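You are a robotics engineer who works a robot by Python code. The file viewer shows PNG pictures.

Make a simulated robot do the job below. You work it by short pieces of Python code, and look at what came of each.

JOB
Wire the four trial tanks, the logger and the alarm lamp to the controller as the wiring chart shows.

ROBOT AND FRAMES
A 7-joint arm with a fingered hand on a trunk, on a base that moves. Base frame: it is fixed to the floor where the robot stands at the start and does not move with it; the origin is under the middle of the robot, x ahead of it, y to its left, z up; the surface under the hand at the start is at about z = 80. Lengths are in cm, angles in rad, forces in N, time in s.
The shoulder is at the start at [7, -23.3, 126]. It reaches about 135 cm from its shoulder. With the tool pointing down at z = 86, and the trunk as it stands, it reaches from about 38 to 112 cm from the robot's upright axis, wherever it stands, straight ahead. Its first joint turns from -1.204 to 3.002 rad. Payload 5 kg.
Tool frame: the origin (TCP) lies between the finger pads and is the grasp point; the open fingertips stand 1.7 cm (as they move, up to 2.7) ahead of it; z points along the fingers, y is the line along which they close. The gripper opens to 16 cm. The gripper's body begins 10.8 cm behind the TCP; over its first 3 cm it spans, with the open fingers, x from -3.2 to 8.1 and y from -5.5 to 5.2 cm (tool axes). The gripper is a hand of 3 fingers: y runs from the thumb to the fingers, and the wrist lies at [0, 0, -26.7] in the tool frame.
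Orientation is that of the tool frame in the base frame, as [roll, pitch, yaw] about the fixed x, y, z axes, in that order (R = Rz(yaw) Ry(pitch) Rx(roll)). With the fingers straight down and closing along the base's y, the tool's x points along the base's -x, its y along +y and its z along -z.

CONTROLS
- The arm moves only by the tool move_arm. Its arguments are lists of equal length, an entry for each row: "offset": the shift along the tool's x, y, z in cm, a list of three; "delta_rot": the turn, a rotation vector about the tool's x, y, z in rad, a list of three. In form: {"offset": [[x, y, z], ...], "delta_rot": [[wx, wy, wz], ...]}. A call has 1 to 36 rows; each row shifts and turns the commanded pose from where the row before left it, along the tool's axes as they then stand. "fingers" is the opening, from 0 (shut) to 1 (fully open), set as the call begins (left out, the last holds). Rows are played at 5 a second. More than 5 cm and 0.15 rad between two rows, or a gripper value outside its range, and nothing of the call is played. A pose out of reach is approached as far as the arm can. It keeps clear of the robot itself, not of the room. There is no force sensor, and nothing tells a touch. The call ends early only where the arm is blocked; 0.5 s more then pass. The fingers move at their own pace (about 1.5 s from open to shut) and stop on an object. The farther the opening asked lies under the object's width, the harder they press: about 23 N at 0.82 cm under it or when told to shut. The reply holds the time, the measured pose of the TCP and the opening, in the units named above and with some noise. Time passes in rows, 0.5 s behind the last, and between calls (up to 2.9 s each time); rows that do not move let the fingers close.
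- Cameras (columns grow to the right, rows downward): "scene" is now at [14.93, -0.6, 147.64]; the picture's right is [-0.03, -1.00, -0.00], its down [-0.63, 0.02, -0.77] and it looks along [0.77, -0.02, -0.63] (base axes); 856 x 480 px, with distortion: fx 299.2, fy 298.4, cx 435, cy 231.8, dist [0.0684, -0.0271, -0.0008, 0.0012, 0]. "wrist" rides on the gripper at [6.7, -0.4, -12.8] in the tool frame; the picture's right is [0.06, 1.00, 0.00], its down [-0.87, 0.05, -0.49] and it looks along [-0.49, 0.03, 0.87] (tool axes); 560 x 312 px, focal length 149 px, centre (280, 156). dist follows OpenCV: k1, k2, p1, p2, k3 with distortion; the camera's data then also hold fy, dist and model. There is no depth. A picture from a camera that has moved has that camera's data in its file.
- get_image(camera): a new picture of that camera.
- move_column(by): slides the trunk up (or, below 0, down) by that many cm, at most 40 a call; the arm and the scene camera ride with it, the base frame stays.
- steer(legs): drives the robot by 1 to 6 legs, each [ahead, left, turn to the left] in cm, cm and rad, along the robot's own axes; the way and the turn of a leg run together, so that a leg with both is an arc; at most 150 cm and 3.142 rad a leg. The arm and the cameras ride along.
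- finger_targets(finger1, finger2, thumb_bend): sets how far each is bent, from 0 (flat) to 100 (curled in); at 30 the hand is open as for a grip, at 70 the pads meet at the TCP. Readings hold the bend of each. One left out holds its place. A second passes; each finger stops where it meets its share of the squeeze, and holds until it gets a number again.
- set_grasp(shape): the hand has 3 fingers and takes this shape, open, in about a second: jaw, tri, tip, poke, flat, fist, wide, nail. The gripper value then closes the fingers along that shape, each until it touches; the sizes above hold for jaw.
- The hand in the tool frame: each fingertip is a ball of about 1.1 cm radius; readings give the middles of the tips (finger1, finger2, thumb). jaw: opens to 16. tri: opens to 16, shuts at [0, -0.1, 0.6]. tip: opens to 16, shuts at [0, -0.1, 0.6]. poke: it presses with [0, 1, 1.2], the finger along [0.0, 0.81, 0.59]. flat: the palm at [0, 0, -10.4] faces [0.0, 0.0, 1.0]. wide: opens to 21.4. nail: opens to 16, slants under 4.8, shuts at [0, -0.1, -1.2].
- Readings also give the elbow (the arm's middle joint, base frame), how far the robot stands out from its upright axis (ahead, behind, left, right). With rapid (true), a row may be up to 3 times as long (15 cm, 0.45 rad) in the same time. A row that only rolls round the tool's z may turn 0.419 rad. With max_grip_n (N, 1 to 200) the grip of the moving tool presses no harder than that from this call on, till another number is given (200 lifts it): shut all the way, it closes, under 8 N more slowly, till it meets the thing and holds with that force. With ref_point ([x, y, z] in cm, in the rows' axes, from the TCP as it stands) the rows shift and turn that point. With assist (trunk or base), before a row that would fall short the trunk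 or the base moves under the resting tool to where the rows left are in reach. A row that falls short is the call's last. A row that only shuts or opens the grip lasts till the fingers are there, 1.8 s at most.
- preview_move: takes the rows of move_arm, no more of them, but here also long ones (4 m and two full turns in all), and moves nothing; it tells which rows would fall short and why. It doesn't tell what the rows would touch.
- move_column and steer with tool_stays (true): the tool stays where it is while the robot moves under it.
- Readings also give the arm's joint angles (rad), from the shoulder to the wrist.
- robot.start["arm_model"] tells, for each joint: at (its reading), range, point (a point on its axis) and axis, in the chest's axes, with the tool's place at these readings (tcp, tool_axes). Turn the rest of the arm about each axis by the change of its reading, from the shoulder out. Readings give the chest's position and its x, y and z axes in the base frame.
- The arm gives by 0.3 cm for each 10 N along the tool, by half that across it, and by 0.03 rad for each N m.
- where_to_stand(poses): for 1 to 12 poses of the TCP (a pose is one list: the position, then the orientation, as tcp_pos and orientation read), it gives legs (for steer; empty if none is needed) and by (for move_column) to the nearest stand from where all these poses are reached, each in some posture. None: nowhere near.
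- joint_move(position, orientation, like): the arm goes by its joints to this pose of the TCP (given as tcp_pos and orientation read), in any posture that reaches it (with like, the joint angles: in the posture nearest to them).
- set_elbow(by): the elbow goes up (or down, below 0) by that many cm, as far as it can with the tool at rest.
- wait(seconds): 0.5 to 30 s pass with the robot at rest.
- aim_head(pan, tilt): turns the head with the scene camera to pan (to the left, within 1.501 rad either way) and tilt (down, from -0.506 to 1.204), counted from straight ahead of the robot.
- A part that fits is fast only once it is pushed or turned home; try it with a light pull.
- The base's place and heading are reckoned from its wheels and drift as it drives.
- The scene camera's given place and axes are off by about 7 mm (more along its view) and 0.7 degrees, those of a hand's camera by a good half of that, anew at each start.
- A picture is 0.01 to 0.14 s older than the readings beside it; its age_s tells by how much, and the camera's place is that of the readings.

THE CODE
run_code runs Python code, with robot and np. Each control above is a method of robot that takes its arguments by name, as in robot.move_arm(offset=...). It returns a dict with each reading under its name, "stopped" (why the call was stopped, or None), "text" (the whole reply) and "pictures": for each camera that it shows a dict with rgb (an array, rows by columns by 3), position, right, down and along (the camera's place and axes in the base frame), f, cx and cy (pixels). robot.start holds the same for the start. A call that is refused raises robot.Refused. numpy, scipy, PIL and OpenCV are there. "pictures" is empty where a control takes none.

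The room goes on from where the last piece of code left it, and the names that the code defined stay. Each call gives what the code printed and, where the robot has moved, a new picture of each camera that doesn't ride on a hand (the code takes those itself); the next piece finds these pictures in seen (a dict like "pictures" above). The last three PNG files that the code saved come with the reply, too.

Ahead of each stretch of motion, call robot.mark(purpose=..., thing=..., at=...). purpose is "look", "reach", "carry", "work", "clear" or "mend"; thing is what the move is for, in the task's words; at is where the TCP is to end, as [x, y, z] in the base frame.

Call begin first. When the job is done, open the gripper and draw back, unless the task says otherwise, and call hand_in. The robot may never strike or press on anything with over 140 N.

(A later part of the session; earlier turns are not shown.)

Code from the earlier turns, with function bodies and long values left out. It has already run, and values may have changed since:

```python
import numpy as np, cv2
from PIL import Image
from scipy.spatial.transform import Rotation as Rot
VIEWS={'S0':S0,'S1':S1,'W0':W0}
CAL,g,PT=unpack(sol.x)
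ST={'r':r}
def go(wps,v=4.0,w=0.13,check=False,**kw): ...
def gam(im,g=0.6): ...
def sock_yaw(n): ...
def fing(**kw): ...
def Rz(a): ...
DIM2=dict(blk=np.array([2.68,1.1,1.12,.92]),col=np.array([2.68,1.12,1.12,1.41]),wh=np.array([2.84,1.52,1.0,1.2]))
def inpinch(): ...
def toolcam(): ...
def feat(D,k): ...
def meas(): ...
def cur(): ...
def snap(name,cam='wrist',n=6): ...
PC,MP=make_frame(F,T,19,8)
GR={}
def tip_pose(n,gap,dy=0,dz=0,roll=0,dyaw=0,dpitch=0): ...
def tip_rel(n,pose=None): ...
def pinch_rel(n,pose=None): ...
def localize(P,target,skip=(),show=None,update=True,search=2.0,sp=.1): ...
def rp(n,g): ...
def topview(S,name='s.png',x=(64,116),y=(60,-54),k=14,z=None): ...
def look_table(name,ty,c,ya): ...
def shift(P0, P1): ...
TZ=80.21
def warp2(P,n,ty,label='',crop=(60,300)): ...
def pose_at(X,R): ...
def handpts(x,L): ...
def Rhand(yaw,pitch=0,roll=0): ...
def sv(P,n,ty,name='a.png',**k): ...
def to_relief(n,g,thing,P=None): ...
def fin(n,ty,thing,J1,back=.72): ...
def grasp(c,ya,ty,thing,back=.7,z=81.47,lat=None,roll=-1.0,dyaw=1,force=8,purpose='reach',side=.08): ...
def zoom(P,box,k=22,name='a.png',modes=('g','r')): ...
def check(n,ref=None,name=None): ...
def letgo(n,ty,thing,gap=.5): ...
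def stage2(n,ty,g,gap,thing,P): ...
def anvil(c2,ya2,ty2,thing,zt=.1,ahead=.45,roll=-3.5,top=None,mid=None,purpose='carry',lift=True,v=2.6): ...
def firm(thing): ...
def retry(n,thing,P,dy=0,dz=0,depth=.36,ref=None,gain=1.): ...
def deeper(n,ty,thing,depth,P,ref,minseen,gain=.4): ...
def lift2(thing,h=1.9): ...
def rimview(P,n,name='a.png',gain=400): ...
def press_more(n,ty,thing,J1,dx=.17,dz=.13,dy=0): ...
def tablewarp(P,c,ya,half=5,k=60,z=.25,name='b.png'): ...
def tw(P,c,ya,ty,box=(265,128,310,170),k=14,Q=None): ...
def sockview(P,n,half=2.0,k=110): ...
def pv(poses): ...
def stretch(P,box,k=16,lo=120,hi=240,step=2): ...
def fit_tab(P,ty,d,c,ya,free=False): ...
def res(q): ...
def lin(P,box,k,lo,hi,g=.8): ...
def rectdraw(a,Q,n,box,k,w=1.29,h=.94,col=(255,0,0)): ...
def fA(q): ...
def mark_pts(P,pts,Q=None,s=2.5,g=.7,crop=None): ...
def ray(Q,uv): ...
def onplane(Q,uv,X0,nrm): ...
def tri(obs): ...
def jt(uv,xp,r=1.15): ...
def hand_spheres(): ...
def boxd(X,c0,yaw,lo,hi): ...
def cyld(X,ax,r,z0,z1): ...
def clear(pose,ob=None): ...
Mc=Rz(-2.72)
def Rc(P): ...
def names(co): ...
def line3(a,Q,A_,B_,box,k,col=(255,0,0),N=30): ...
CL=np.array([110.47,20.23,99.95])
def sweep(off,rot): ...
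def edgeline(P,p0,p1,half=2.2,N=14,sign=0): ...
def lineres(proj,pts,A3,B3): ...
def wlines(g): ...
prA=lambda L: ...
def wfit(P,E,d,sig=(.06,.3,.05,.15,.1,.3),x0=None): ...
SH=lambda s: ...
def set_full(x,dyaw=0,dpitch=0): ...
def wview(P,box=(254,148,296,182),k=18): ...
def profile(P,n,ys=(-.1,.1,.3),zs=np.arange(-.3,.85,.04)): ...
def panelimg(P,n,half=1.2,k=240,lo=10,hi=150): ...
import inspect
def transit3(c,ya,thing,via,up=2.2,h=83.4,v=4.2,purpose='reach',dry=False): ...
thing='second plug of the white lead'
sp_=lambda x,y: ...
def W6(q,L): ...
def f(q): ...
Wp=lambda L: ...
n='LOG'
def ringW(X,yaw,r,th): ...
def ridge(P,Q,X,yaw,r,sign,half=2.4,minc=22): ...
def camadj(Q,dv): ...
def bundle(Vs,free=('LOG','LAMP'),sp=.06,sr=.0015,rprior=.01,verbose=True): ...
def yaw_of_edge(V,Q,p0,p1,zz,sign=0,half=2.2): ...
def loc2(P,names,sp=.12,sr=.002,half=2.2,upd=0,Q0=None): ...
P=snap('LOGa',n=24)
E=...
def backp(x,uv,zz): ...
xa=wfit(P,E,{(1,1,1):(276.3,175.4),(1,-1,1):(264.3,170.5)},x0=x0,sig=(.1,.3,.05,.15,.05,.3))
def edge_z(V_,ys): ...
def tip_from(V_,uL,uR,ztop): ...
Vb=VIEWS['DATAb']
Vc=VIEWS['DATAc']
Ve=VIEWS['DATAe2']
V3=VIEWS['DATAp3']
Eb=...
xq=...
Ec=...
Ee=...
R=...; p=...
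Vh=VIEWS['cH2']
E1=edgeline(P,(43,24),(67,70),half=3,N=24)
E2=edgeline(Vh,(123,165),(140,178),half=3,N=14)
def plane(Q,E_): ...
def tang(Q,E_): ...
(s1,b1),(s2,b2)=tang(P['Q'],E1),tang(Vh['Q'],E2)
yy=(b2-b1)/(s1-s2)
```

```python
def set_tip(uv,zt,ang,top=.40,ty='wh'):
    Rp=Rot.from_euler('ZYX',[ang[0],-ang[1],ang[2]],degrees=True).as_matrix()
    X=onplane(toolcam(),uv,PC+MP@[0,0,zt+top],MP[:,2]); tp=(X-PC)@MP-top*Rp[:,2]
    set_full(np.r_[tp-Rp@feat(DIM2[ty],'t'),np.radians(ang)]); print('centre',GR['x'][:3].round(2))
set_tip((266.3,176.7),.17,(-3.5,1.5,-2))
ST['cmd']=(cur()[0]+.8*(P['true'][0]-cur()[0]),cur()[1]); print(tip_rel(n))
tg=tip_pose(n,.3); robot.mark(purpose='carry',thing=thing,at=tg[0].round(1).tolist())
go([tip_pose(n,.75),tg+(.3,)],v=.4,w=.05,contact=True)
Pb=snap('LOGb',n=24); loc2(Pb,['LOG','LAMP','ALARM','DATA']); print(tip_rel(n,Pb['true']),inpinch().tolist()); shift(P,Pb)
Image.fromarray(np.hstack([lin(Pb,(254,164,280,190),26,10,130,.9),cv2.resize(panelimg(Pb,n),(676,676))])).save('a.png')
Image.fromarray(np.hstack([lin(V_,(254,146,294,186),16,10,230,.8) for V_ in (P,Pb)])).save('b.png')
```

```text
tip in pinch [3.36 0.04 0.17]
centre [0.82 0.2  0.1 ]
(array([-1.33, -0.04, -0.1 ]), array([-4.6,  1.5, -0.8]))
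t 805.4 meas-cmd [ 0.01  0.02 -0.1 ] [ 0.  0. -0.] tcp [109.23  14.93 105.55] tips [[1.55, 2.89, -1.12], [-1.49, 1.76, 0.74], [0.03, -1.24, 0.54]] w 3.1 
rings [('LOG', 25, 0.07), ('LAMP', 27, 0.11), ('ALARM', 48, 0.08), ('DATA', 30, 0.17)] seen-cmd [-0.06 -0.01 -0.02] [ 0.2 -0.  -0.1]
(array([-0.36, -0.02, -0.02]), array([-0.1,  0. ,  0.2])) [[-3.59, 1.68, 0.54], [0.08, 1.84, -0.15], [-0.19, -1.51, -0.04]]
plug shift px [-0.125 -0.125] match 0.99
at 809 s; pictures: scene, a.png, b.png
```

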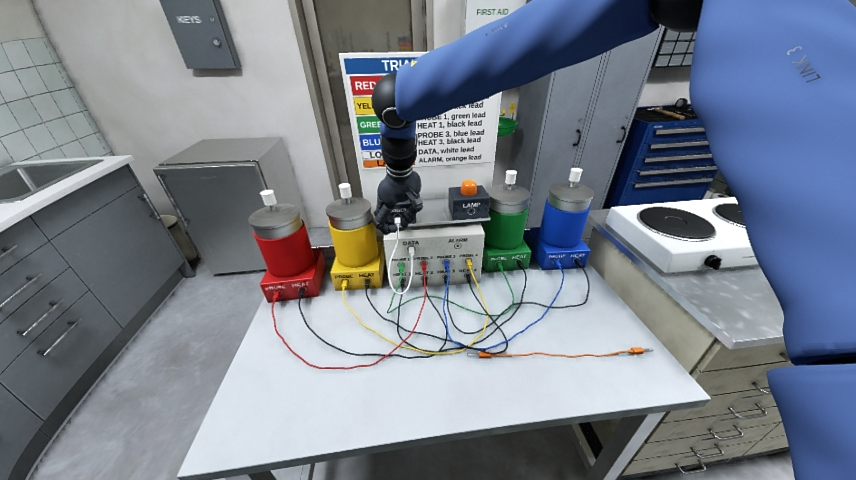

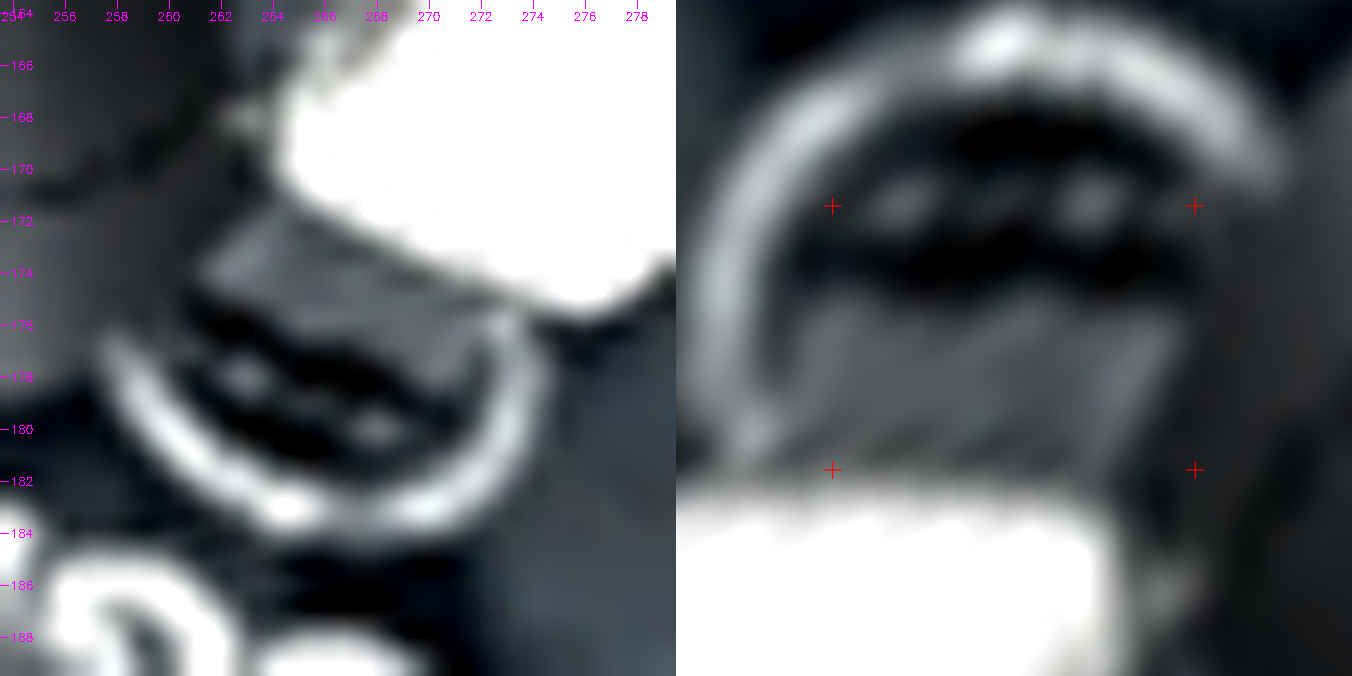

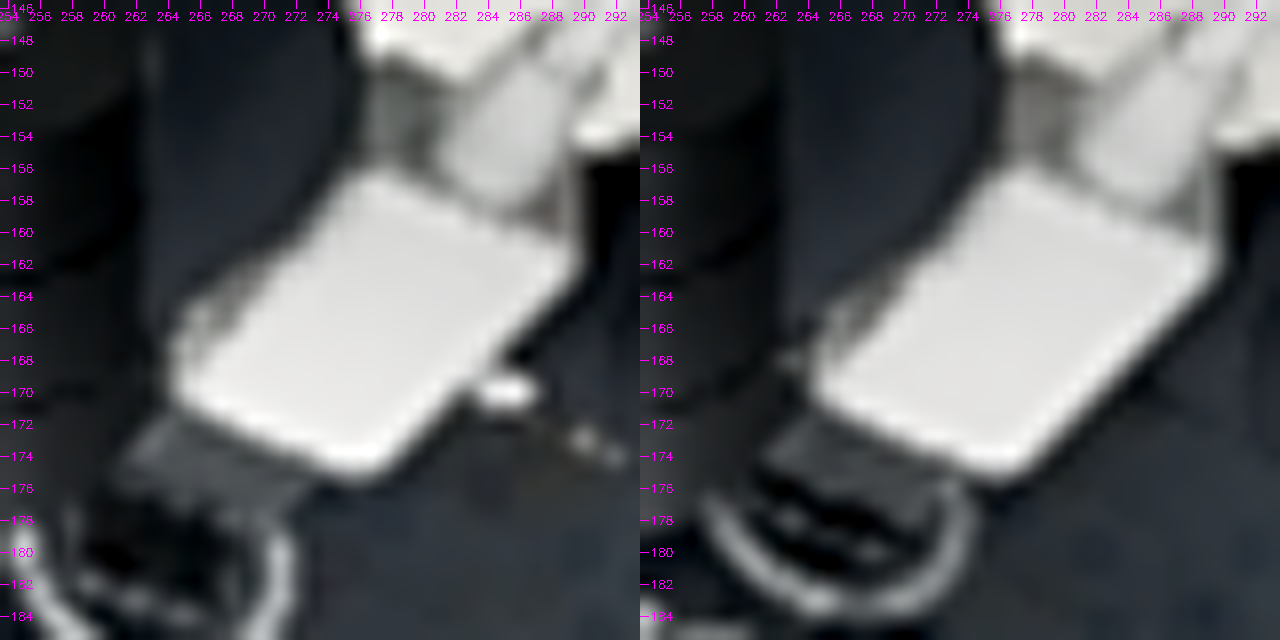

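```python
def probe2(n,thing,depth,ref,dy=0,dz=0,pre=None,v=.25,purpose='work',names=None,box=(254,164,280,190),**kw):
    robot.mark(purpose=purpose,thing=thing,at=tip_pose(n,-depth,**kw)[0].round(1).tolist())
    w=[tip_pose(n,pre,dy=dy,dz=dz,**kw)+(.3,)] if pre is not None else []
    go(w+[tip_pose(n,-depth,dy=dy,dz=dz,**kw)+(v,)],contact=True)
    P=snap(n+'c',n=20); loc2(P,names or [n]+[k for k in('LOG','LAMP','ALARM','DATA') if k!=n],sp=.2); m=np.mean([tip_rel(n,meas())[0] for _ in range(5)],0)
    print('tip cmd',tip_rel(n)[0],'seen',*tip_rel(n,P['true']),'meas',m.round(2),inpinch().tolist()); shift(ref,P)
    Image.fromarray(np.hstack([lin(P,box,26,10,130,.9),cv2.resize(panelimg(P,n),(676,676))])).save('a.png')
    Image.fromarray(np.hstack([lin(V_,(254,146,294,186),16,10,230,.8) for V_ in (ref,P)])).save('b.png'); return P
ST['cmd']=(cur()[0]+.8*(Pb['true'][0]-cur()[0]),cur()[1]); print('meas before',np.mean([tip_rel(n,meas())[0] for _ in range(6)],0).round(2))
Pc=probe2(n,thing,.3,Pb,dy=.01,dz=-.02,pre=.2)
```

```text
meas before [-0.29  0.02 -0.09]
t 810.4 meas-cmd [-0.17  0.03  0.08] [ 0.1 -0.  -0. ] tcp [109.83  14.94 105.53] tips [[1.55, 2.89, -1.12], [-1.51, 1.9, 0.74], [0.03, -1.24, 0.54]] w 3.09 
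rings [('LOG', 21, 0.08), ('LAMP', 25, 0.1), ('ALARM', 47, 0.11), ('DATA', 32, 0.12)] seen-cmd [-0.08  0.05  0.1 ] [ 0.2  0.1 -0. ]
tip cmd [ 0.3   0.01 -0.02] seen [0.22 0.05 0.08] [-0.  -0.1  0.2] meas [0.13 0.04 0.06] [[-3.59, 1.68, 0.54], [0.04, 1.98, -0.16], [-0.19, -1.51, -0.04]]
plug shift px [0.25 0.  ] match 0.99
at 810 s; pictures: scene, a.png, b.png
```

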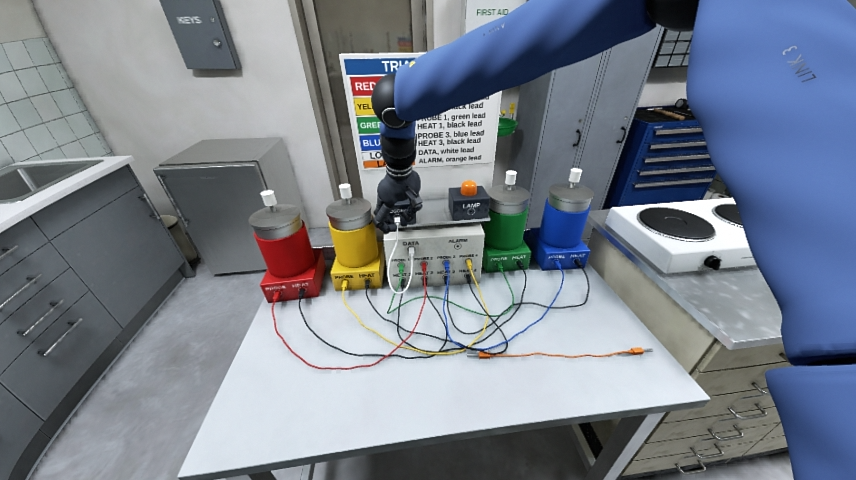

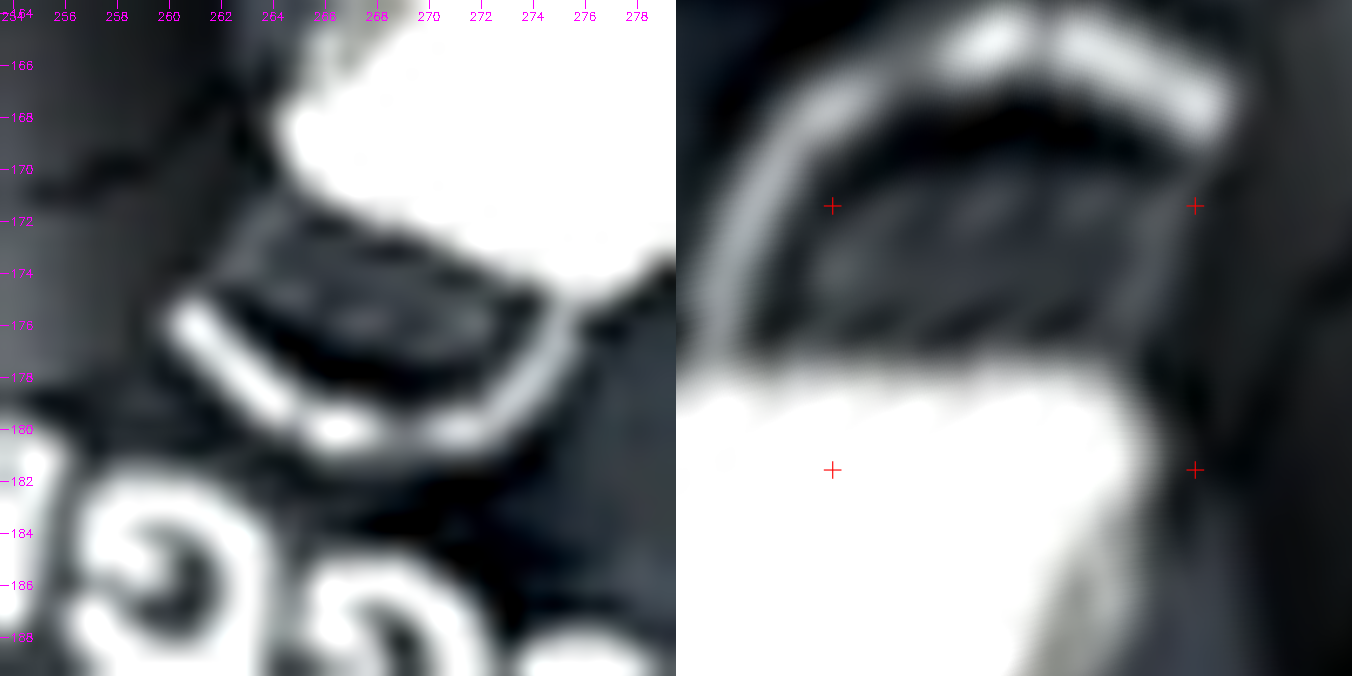

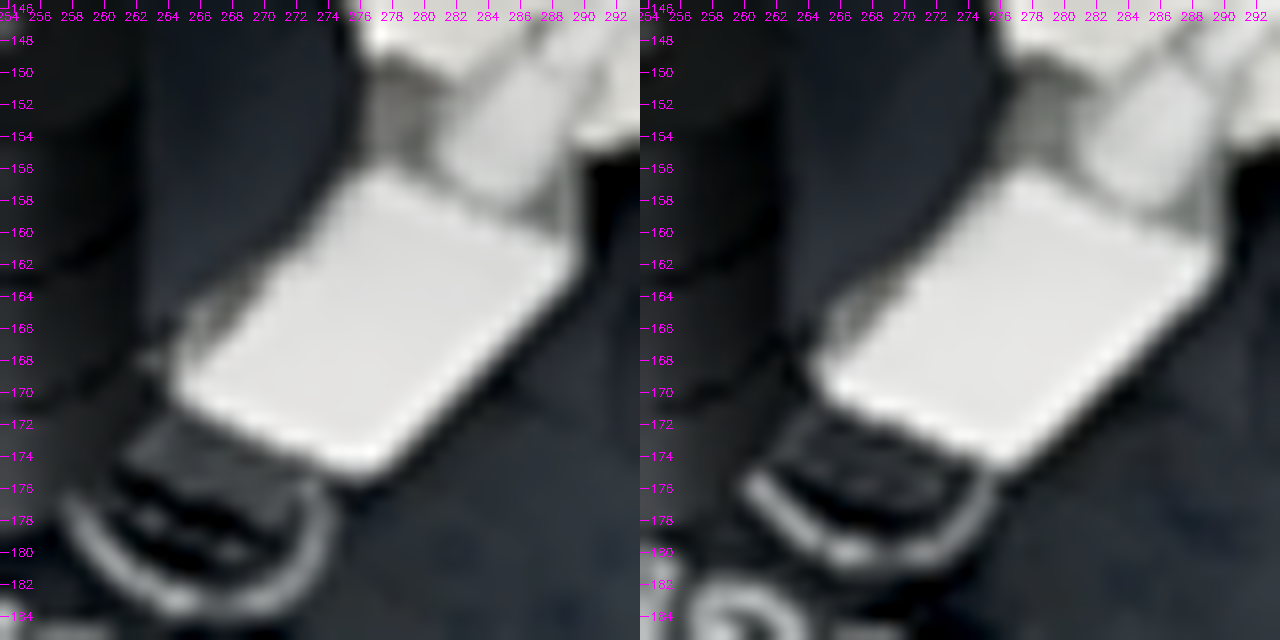

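```python
ST['cmd']=(cur()[0]+.6*(Pc['true'][0]-cur()[0])*[0,1,1],cur()[1])
Pd=probe2(n,thing,.85,Pb,dy=.01,dz=-.01,v=.22)
```

```text
t 811.4 meas-cmd [-0.1  -0.04  0.05] [0.1 0.1 0.1] tcp [110.38  14.94 105.54] tips [[1.55, 2.89, -1.12], [-1.51, 1.9, 0.74], [-0.02, -1.12, 0.52]] w 3.07 
rings [('LOG', 18, 0.06), ('LAMP', 19, 0.09), ('ALARM', 46, 0.12), ('DATA', 31, 0.13)] seen-cmd [-0.11  0.05 -0.02] [ 0.1  0.1 -0. ]
tip cmd [ 0.85  0.01 -0.01] seen [ 0.74  0.06 -0.03] [-0.  -0.1  0.1] meas [ 0.75 -0.02  0.03] [[-3.59, 1.68, 0.54], [0.04, 1.98, -0.16], [-0.2, -1.38, -0.02]]
plug shift px [ 1.125 -1.125] match 0.92
at 811 s; pictures: scene, a.png, b.png
```

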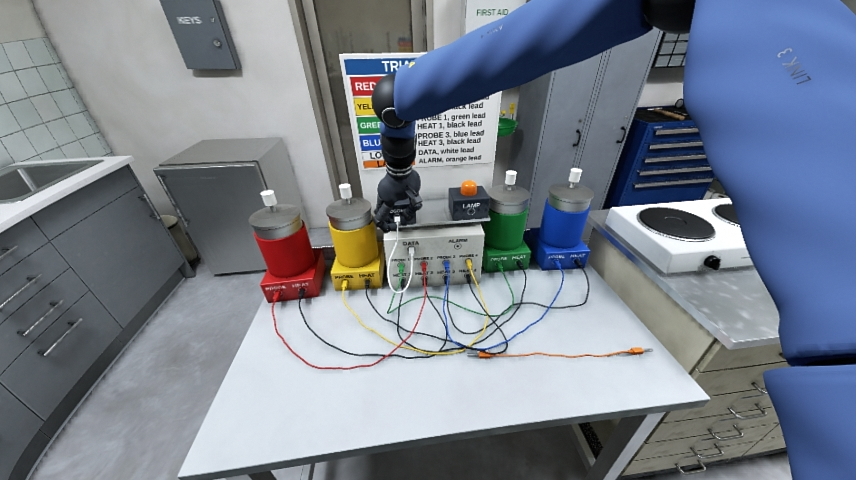

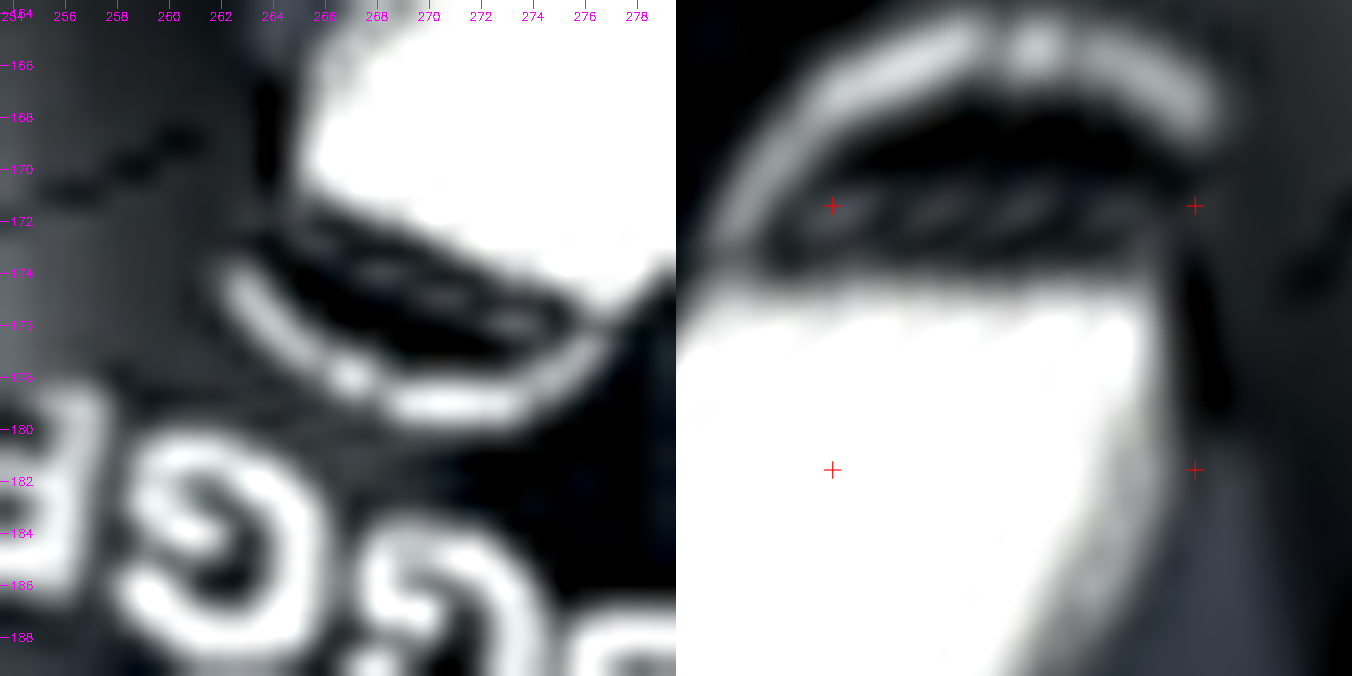

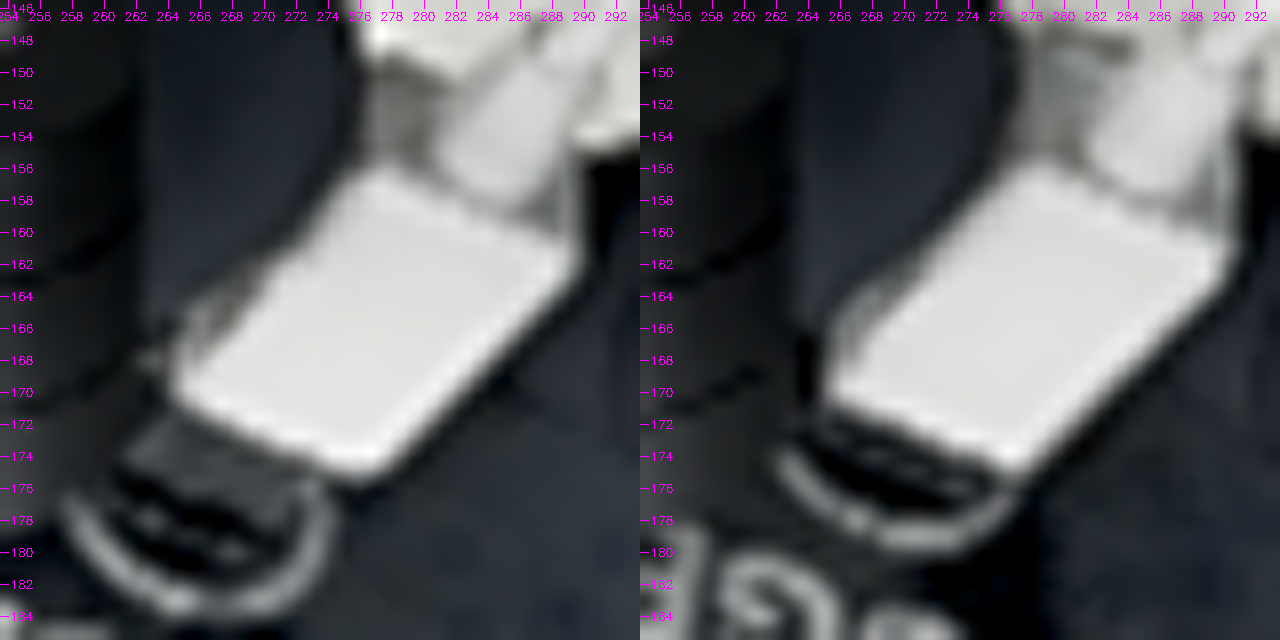

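```python
robot.mark(purpose='work',thing='press '+thing+' home',at=tip_pose(n,-1.75)[0].round(1).tolist())
go([tip_pose(n,-1.75,dy=.0,dz=0)+(.28,)],contact=True)
J1=snap('LOGp1',n=20); loc2(J1,['LOG','LAMP','ALARM','DATA'],sp=.4,half=3); m=np.mean([tip_rel(n,meas())[0] for _ in range(5)],0)
print('tip cmd',tip_rel(n)[0],'seen',*tip_rel(n,J1['true']),'meas',m.round(2),inpinch().tolist()); shift(Pb,J1)
Image.fromarray(np.hstack([warp2(p_,n,'wh',l) for p_,l in ((Pd,'before'),(J1,'pressed'))]+[warp2(V3,'DATA','wh','DATA home')])).save('a.png')
Image.fromarray(np.hstack([lin(V_,(254,146,298,186),15,10,230,.8) for V_ in (Pd,J1)])).save('b.png')
```

```text
t 812.6 meas-cmd [-0.14 -0.07 -0.09] [0.1 0.1 0.2] tcp [111.28  14.93 105.55] tips [[1.55, 2.89, -1.12], [-1.55, 1.79, 0.9], [-0.06, -1.35, 0.52]] w 3.2 
rings [('LOG', 22, 0.11), ('LAMP', 14, 0.1), ('ALARM', 35, 0.09), ('DATA', 32, 0.16)] seen-cmd [-0.09  0.05 -0.03] [ 0.1  0.2 -0. ]
tip cmd [ 1.75 -0.   -0.  ] seen [ 1.66  0.05 -0.04] [-0.  -0.2  0.1] meas [ 1.61 -0.06 -0.1 ] [[-3.59, 1.68, 0.54], [0.17, 1.9, -0.29], [-0.07, -1.58, 0.02]]
plug shift px [ 3.5 -6. ] match 0.85
at 813 s; pictures: scene, a.png, b.png
```

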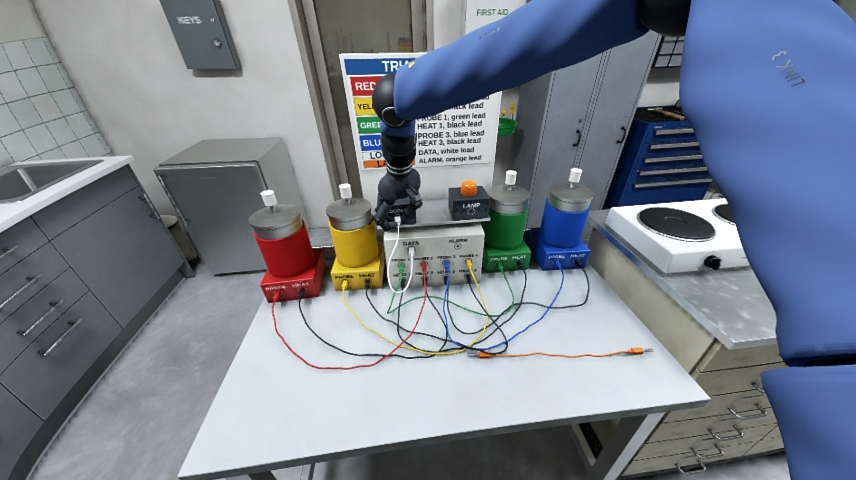

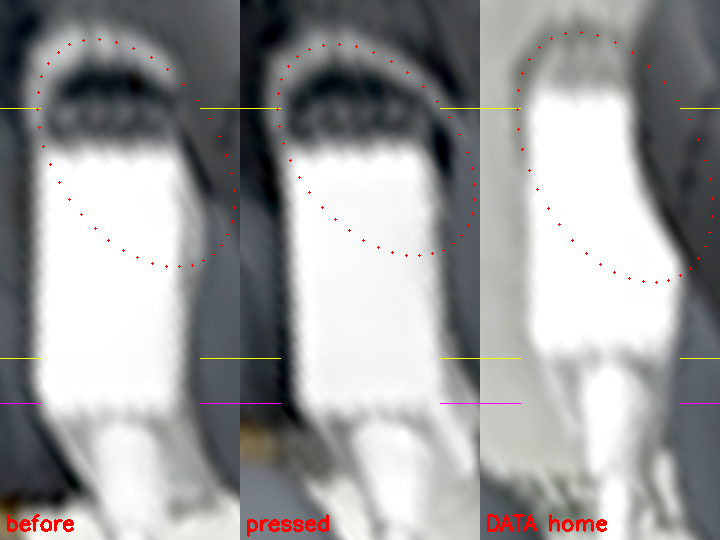

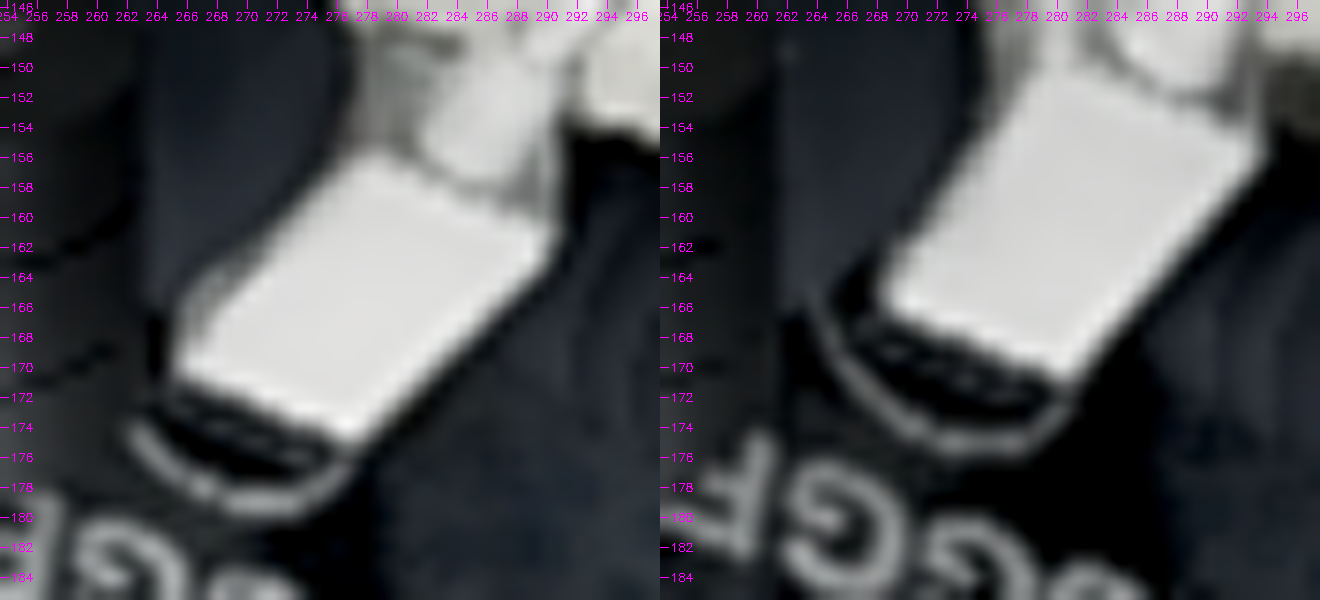

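```python
gap=.55
robot.mark(purpose='reach',thing='strain relief of '+thing,at=rp(n,[-2.78-1.15-gap,0,0])[0].round(1).tolist())
fing(finger2=63.3,thumb_bend=68.5)
Pe=snap('LOGe',n=16); loc2(Pe,['LOG','LAMP','ALARM','DATA'],sp=.3); print(pinch_rel(n),pinch_rel(n,Pe['true']),inpinch().tolist())
Image.fromarray(np.hstack([warp2(Pe,n,'wh','open',crop=(0,360)),warp2(Ve,'DATA','wh','DATA then',crop=(0,360))])).save('a.png')
print(clear(rp(n,[-3.2,0,0])),clear(rp(n,[-4.5,0,-.1])))
```

```text
t 813.6 bend [66.0, 63.0, 69.0] tips [[1.55, 2.89, -1.12], [-1.55, 2.38, 0.71], [0.04, -1.51, 0.5]] d 4.21 
rings [('LOG', 22, 0.08), ('LAMP', 15, 0.09), ('ALARM', 33, 0.1), ('DATA', 32, 0.19)] seen-cmd [ 0.05 -0.03 -0.01] [ 0.1  0.  -0.1]
[-1.6  -0.24 -0.09] [-1.55 -0.27 -0.1 ] [[-3.59, 1.68, 0.54], [-0.11, 2.44, -0.18], [-0.11, -1.76, 0.03]]
{'logger': (np.float64(1.25), 'th1')} {'logger': (np.float64(2.45), 'th2')}
at 814 s; pictures: scene, a.png
```

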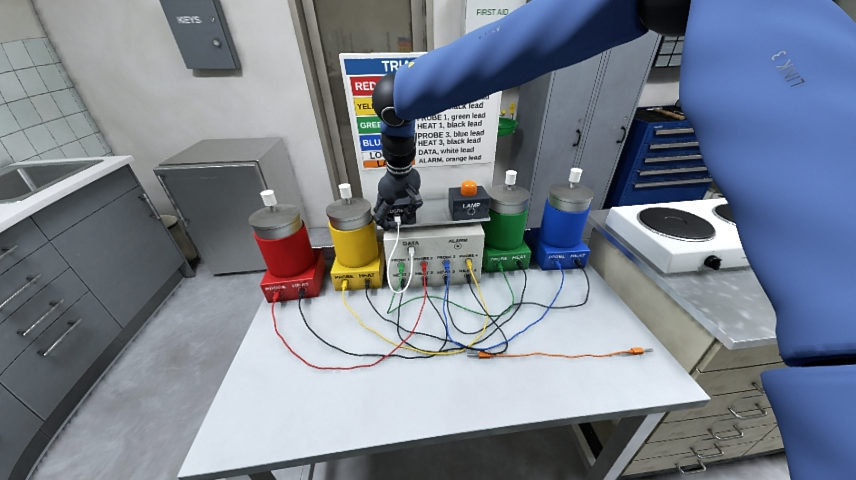

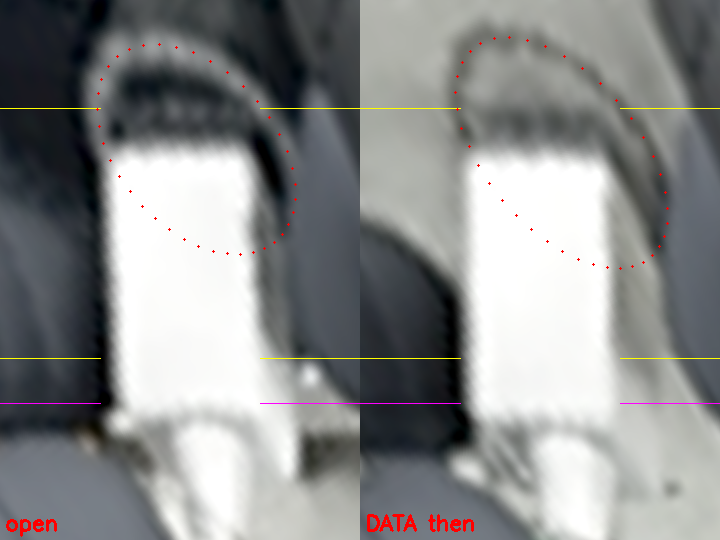

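```python
localize_old=localize
def localize(P,n,update=True,search=2.,sp=.1,**k):
    return loc2(P,[n]+[s_ for s_ in('LOG','LAMP','ALARM','DATA') if s_!=n],sp=max(sp,.15),half=3. if search>3 else 2.2,upd=.6 if update else 0)
J1=stage2(n,'wh',[-(2.78+1.15+.47),0,-.11],.5,thing,Pe)
```

```text
t 815.1 meas-cmd [ 0.    0.02 -0.12] [ 0.  -0.1  0.2] tcp [108.52  15.27 105.35] tips [[1.55, 2.89, -1.12], [-1.55, 2.38, 0.71], [-0.04, -1.6, 0.54]] w 3.46 
rings [('LOG', 14, 0.08), ('LAMP', 39, 0.12), ('ALARM', 48, 0.07), ('DATA', 32, 0.18)] seen-cmd [ 0.07  0.03 -0.06] [ 0.  -0.1  0. ]
[-4.36  0.16 -0.34] [[-3.59, 1.68, 0.54], [-0.11, 2.44, -0.18], [0.01, -1.82, 0.03]]
t 816.4 bend [66.0, 71.0, 70.0] tips [[1.55, 2.89, -1.12], [-1.48, 0.82, 0.57], [-0.04, -1.1, 0.41]] d 2.41 
rings [('LOG', 13, 0.06), ('LAMP', 37, 0.12), ('ALARM', 48, 0.09), ('DATA', 31, 0.17)] seen-cmd [-0.04  0.01 -0.08] [ 0. -0.  0.]
t 817.8 meas-cmd [-0.49 -0.04 -0.06] [-0.1  0.2  0.4] tcp [109.69  15.22 105.51] tips [[1.55, 2.89, -1.12], [-1.49, 0.96, 0.49], [0.02, -0.99, 0.39]] w 2.86 
rings [] seen-cmd [0. 0. 0.] [0. 0. 0.]
[[-3.59, 1.68, 0.54], [0.29, 1.11, 0.19], [-0.32, -1.28, 0.08]] [-3.23  0.09 -0.15] [-3.23  0.09 -0.15]
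at 818 s; pictures: scene, b.png
```

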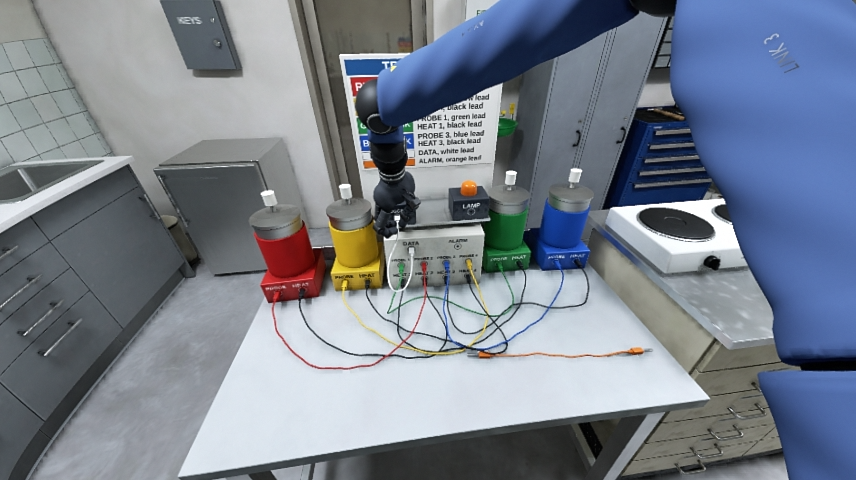

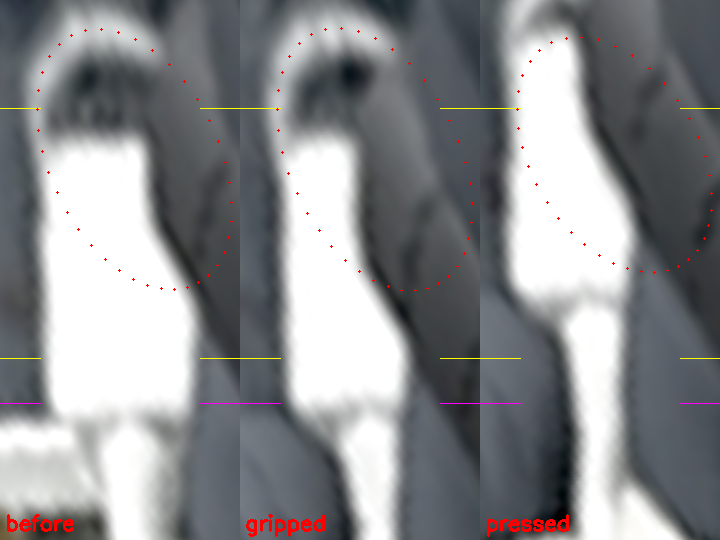

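```python
src=inspect.getsource(loc2).replace('Q0=fix(atcmd(P)); Qi=Q0','Q0=fix(atcmd(P)); Qi=fix(P)'); exec(src)
loc2(J1,['LOG','LAMP','ALARM','DATA'],sp=.4,half=2.6); print(pinch_rel(n,J1['true']))
Image.fromarray(np.hstack([warp2(J1,n,'wh','pressed'),warp2(V3,'DATA','wh','DATA home')])).save('b.png')
Image.fromarray(cv2.resize(gam(J1['rgb'],.8),None,fx=2.5,fy=2.5,interpolation=cv2.INTER_CUBIC)).save('a.png')
```

```text
rings [('LAMP', 35, 0.11), ('ALARM', 40, 0.09), ('DATA', 32, 0.15)] seen-cmd [-0.41 -0.01 -0.15] [-0.1  0.2  0.1]
[-3.64  0.08 -0.3 ]
at 818 s; pictures: b.png, a.png
```

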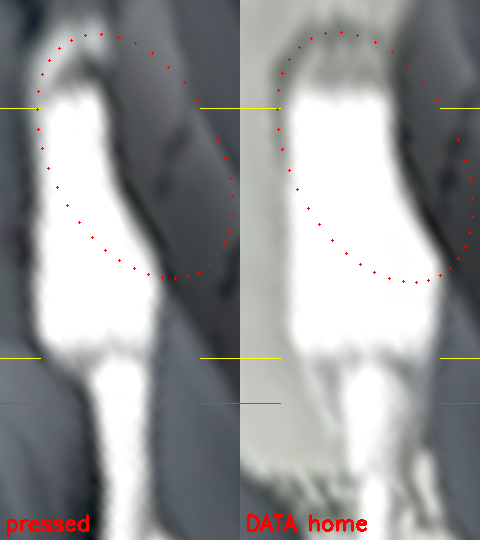

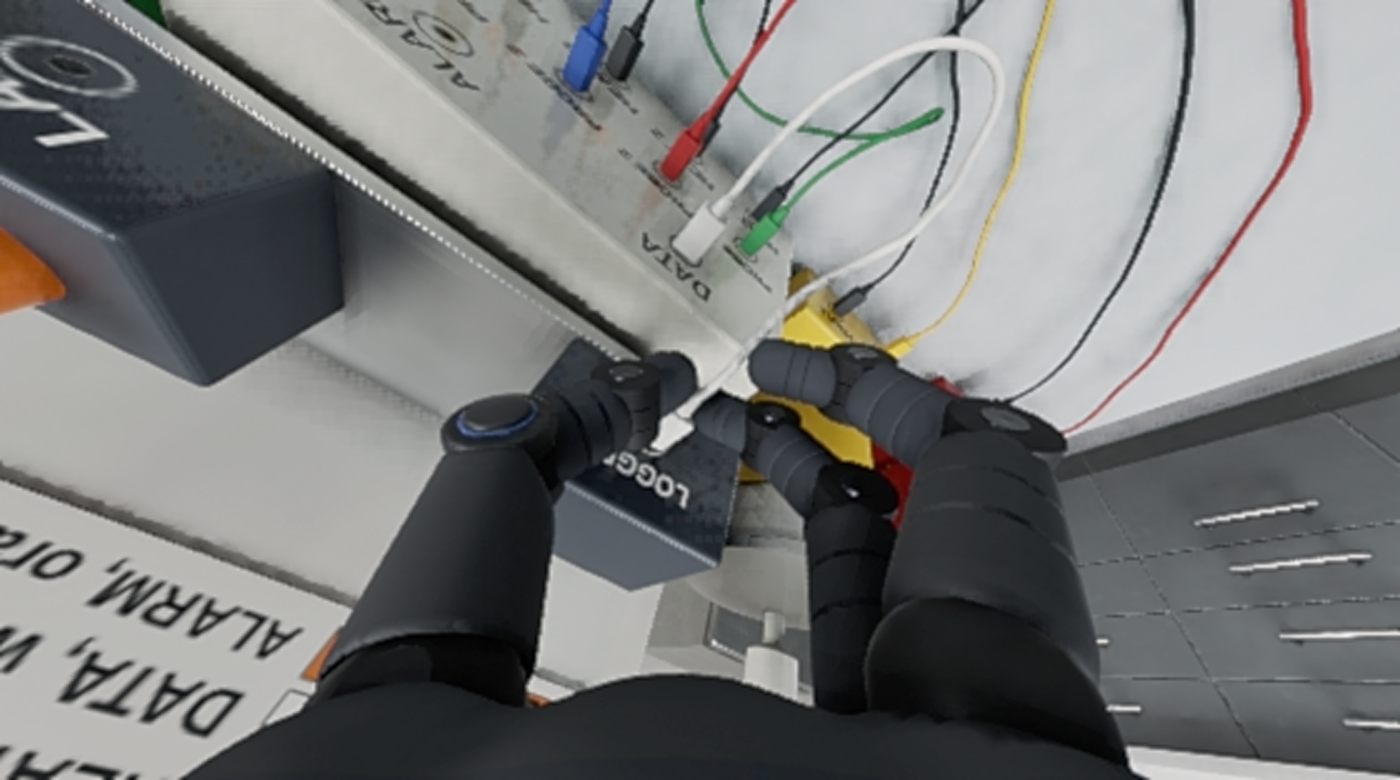

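```python
J3=fin(n,'wh',thing,J1,back=.78)
```

```text
t 818.9 meas-cmd [ 0.07 -0.06 -0.01] [ 0.  -0.2  0.2] tcp [108.91  15.22 105.51] tips [[1.55, 2.89, -1.12], [-1.54, 0.89, 0.46], [-0.07, -1.15, 0.51]] w 3.05 
rings [('LAMP', 43, 0.11), ('ALARM', 48, 0.05), ('DATA', 32, 0.15)] seen-cmd [ 0.09 -0.03 -0.04] [ 0. -0.  0.]
t 819.8 bend [66.0, 65.0, 69.0] tips [[1.55, 2.89, -1.12], [-1.59, 2.03, 0.58], [0.04, -1.54, 0.49]] d 3.93 
rings [('LAMP', 44, 0.11), ('ALARM', 48, 0.09), ('DATA', 31, 0.13)] seen-cmd [-0.   -0.16 -0.05] [ 0. -0. -0.]
at 820 s; pictures: scene, b.png, s.png
```

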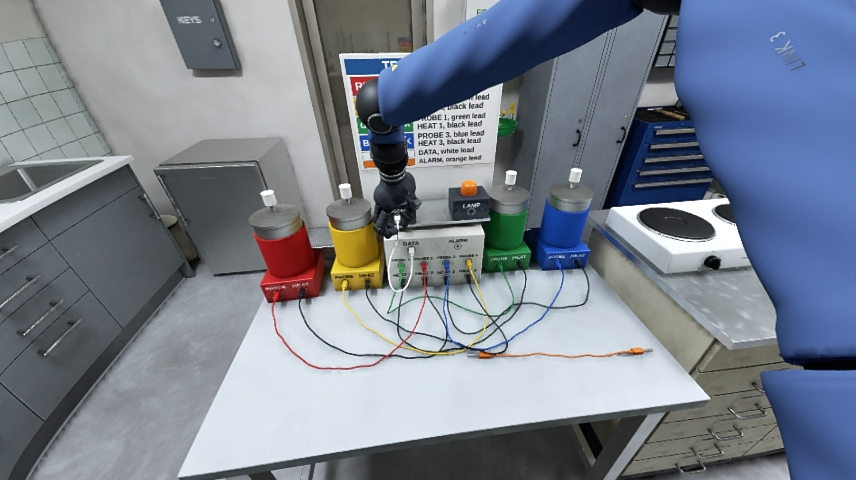

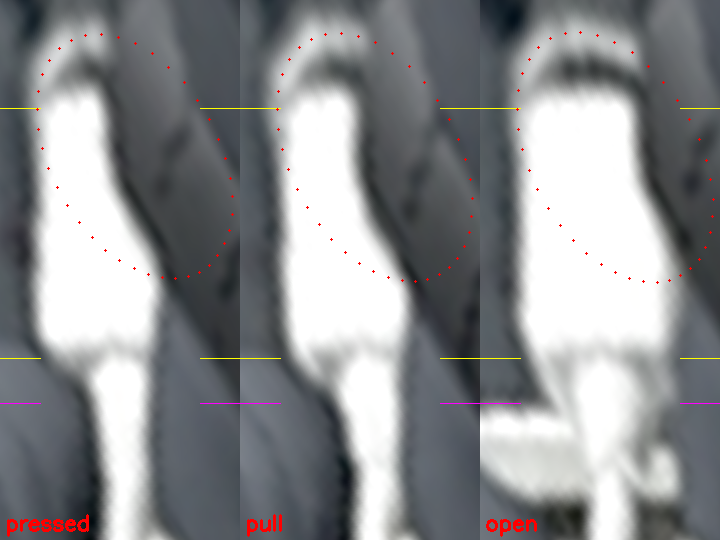

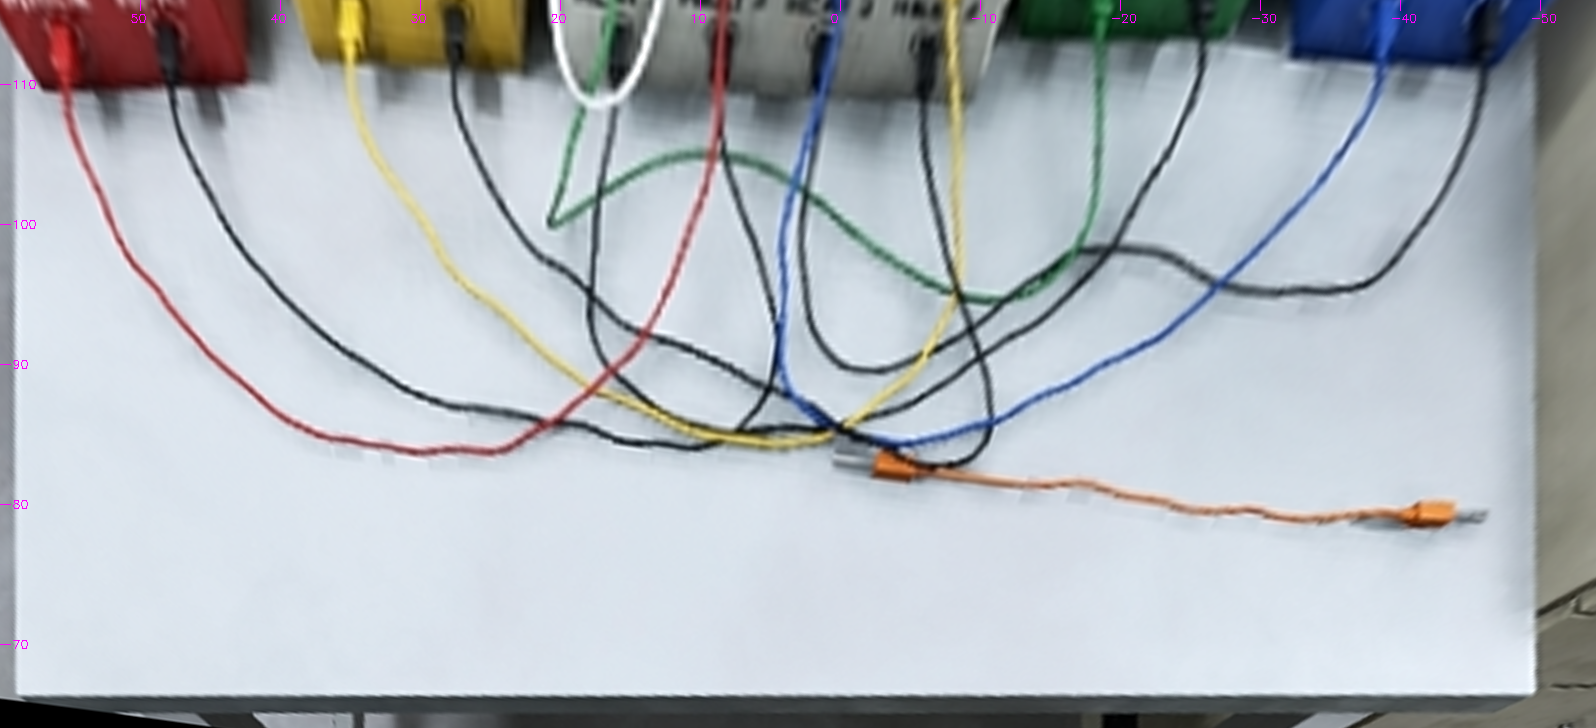

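```python
S=snap('S',cam='scene',n=16)
a=topview(S,name=None,x=(76,92),y=(6,-16),k=40,z=TZ+.55); b=topview(S,name=None,x=(72,88),y=(-34,-50),k=40,z=TZ+.55)
Image.fromarray(np.hstack([a,b])).save('s.png')
Image.fromarray(cv2.resize(S['rgb'][335:375,455:525],None,fx=16,fy=16,interpolation=cv2.INTER_CUBIC)).save('a.png')
print(DIM2)
```

```text
{'blk': array([2.66, 1.08, 1.  , 0.92]), 'col': array([2.68, 1.12, 1.12, 1.41]), 'wh': array([2.78, 1.52, 1.  , 1.15]), 'or': array([2.68, 1.15, 1.1 , 3.  ])}
at 820 s; pictures: s.png, a.png
```

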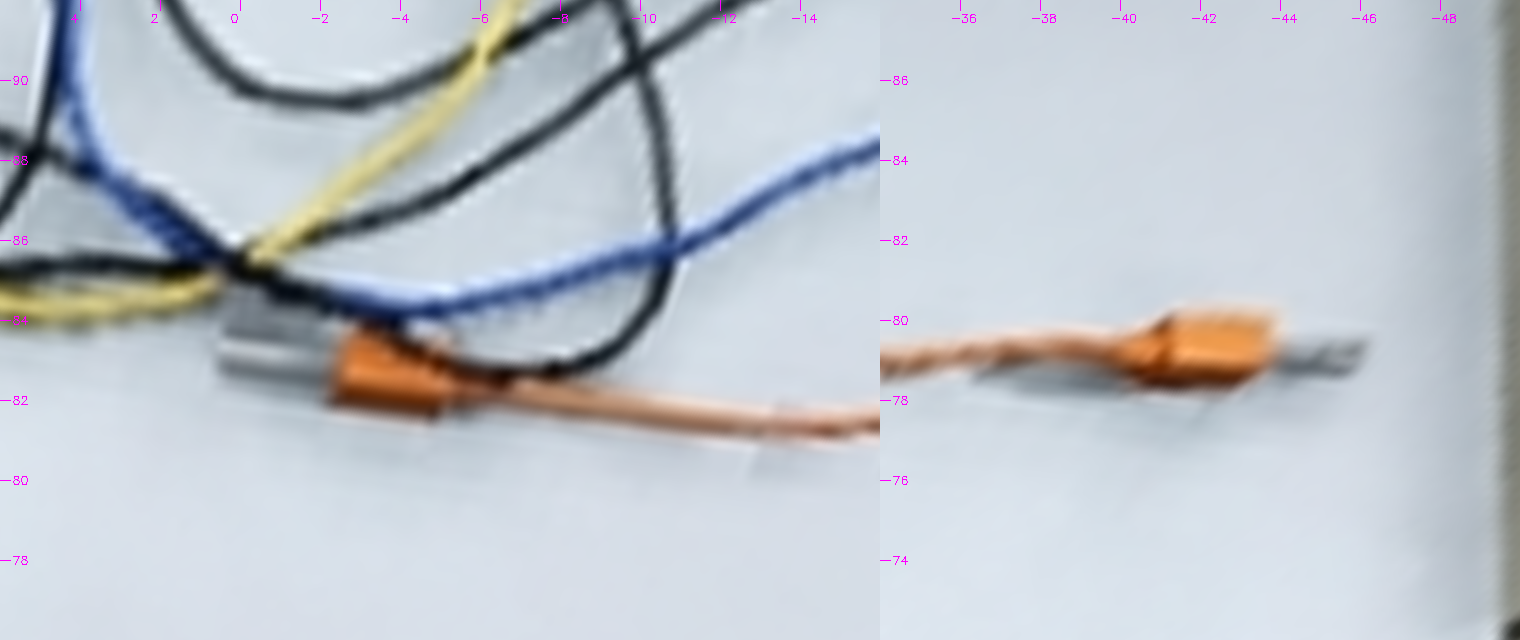

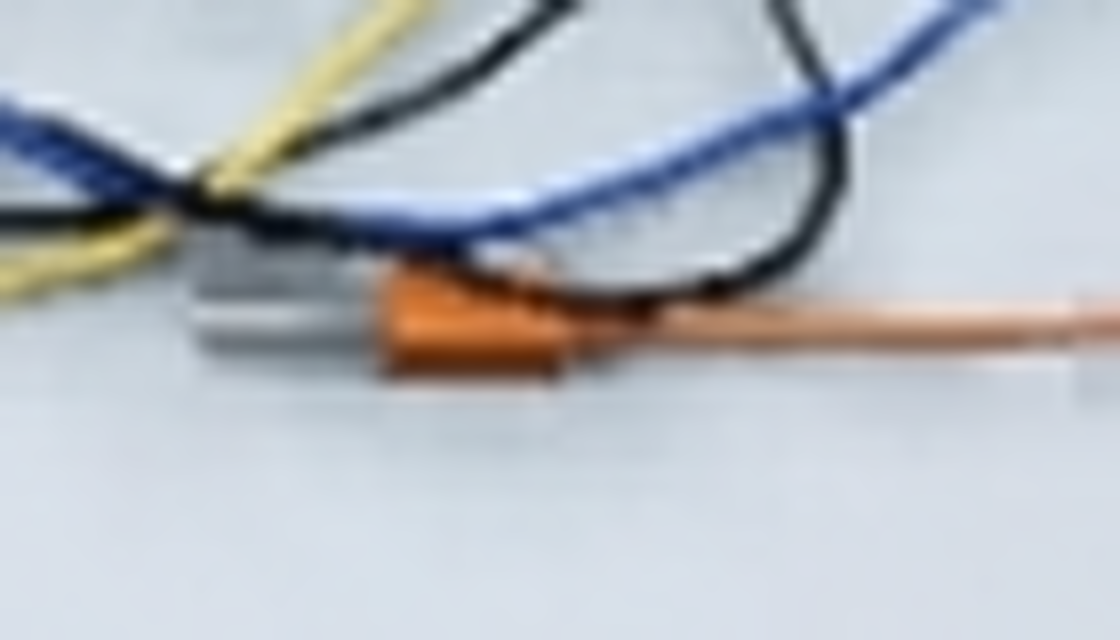

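```python
CR=CL+Mc@[0,-30.04,0]; CR[2]=100.2; yR=np.degrees(sock_yaw('DATA'))+45; RcorR=Rhand(yR,0,-.5)
print(CR,clear(pose_at(CR+[.05,.05,.5],RcorR)),clear(pose_at(CR+[-.3,-.3,2.2],RcorR)))
thing='first plug of the orange lead'; c=np.array([79.33,-42.0,TZ+.55]); ya=-90.
via=[([104,9,108.3],-5),([95,-12,103],-38),([85,-33,93],-72),([80.3,-40.3,86.8],-86)]
ok=transit3(c,ya,thing,via,h=83.2,v=4.6)
P,c,ya=look_table('T','or',c,ya); print(inpinch().tolist())
```

```text
[109.044  -9.776 100.2  ] {'ctrl': (np.float64(0.44), 'f20'), 'shelf': (np.float64(1.3), 'th1'), 'lamp': (np.float64(0.98), 'th1')} {'ctrl': (np.float64(2.0), 'f20'), 'shelf': (np.float64(2.37), 'th1'), 'lamp': (np.float64(1.47), 'th1')}
21 rows
t 824.5 meas-cmd [ 0.06  0.17 -0.07] [0.  0.2 0.2] tcp [ 78.51 -40.53  83.36] tips [[1.55, 2.89, -1.12], [-1.59, 2.03, 0.58], [0.03, -1.36, 0.54]] w 3.31 
edges 69/98 rms 0.24 plug [ 79.21 -42.09] yaw -90.4 sd [0.012 0.039 0.01 ]
[[-3.59, 1.68, 0.54], [0.01, 2.13, -0.0], [-0.14, -1.62, -0.02]]
at 824 s; pictures: scene, a.png
```

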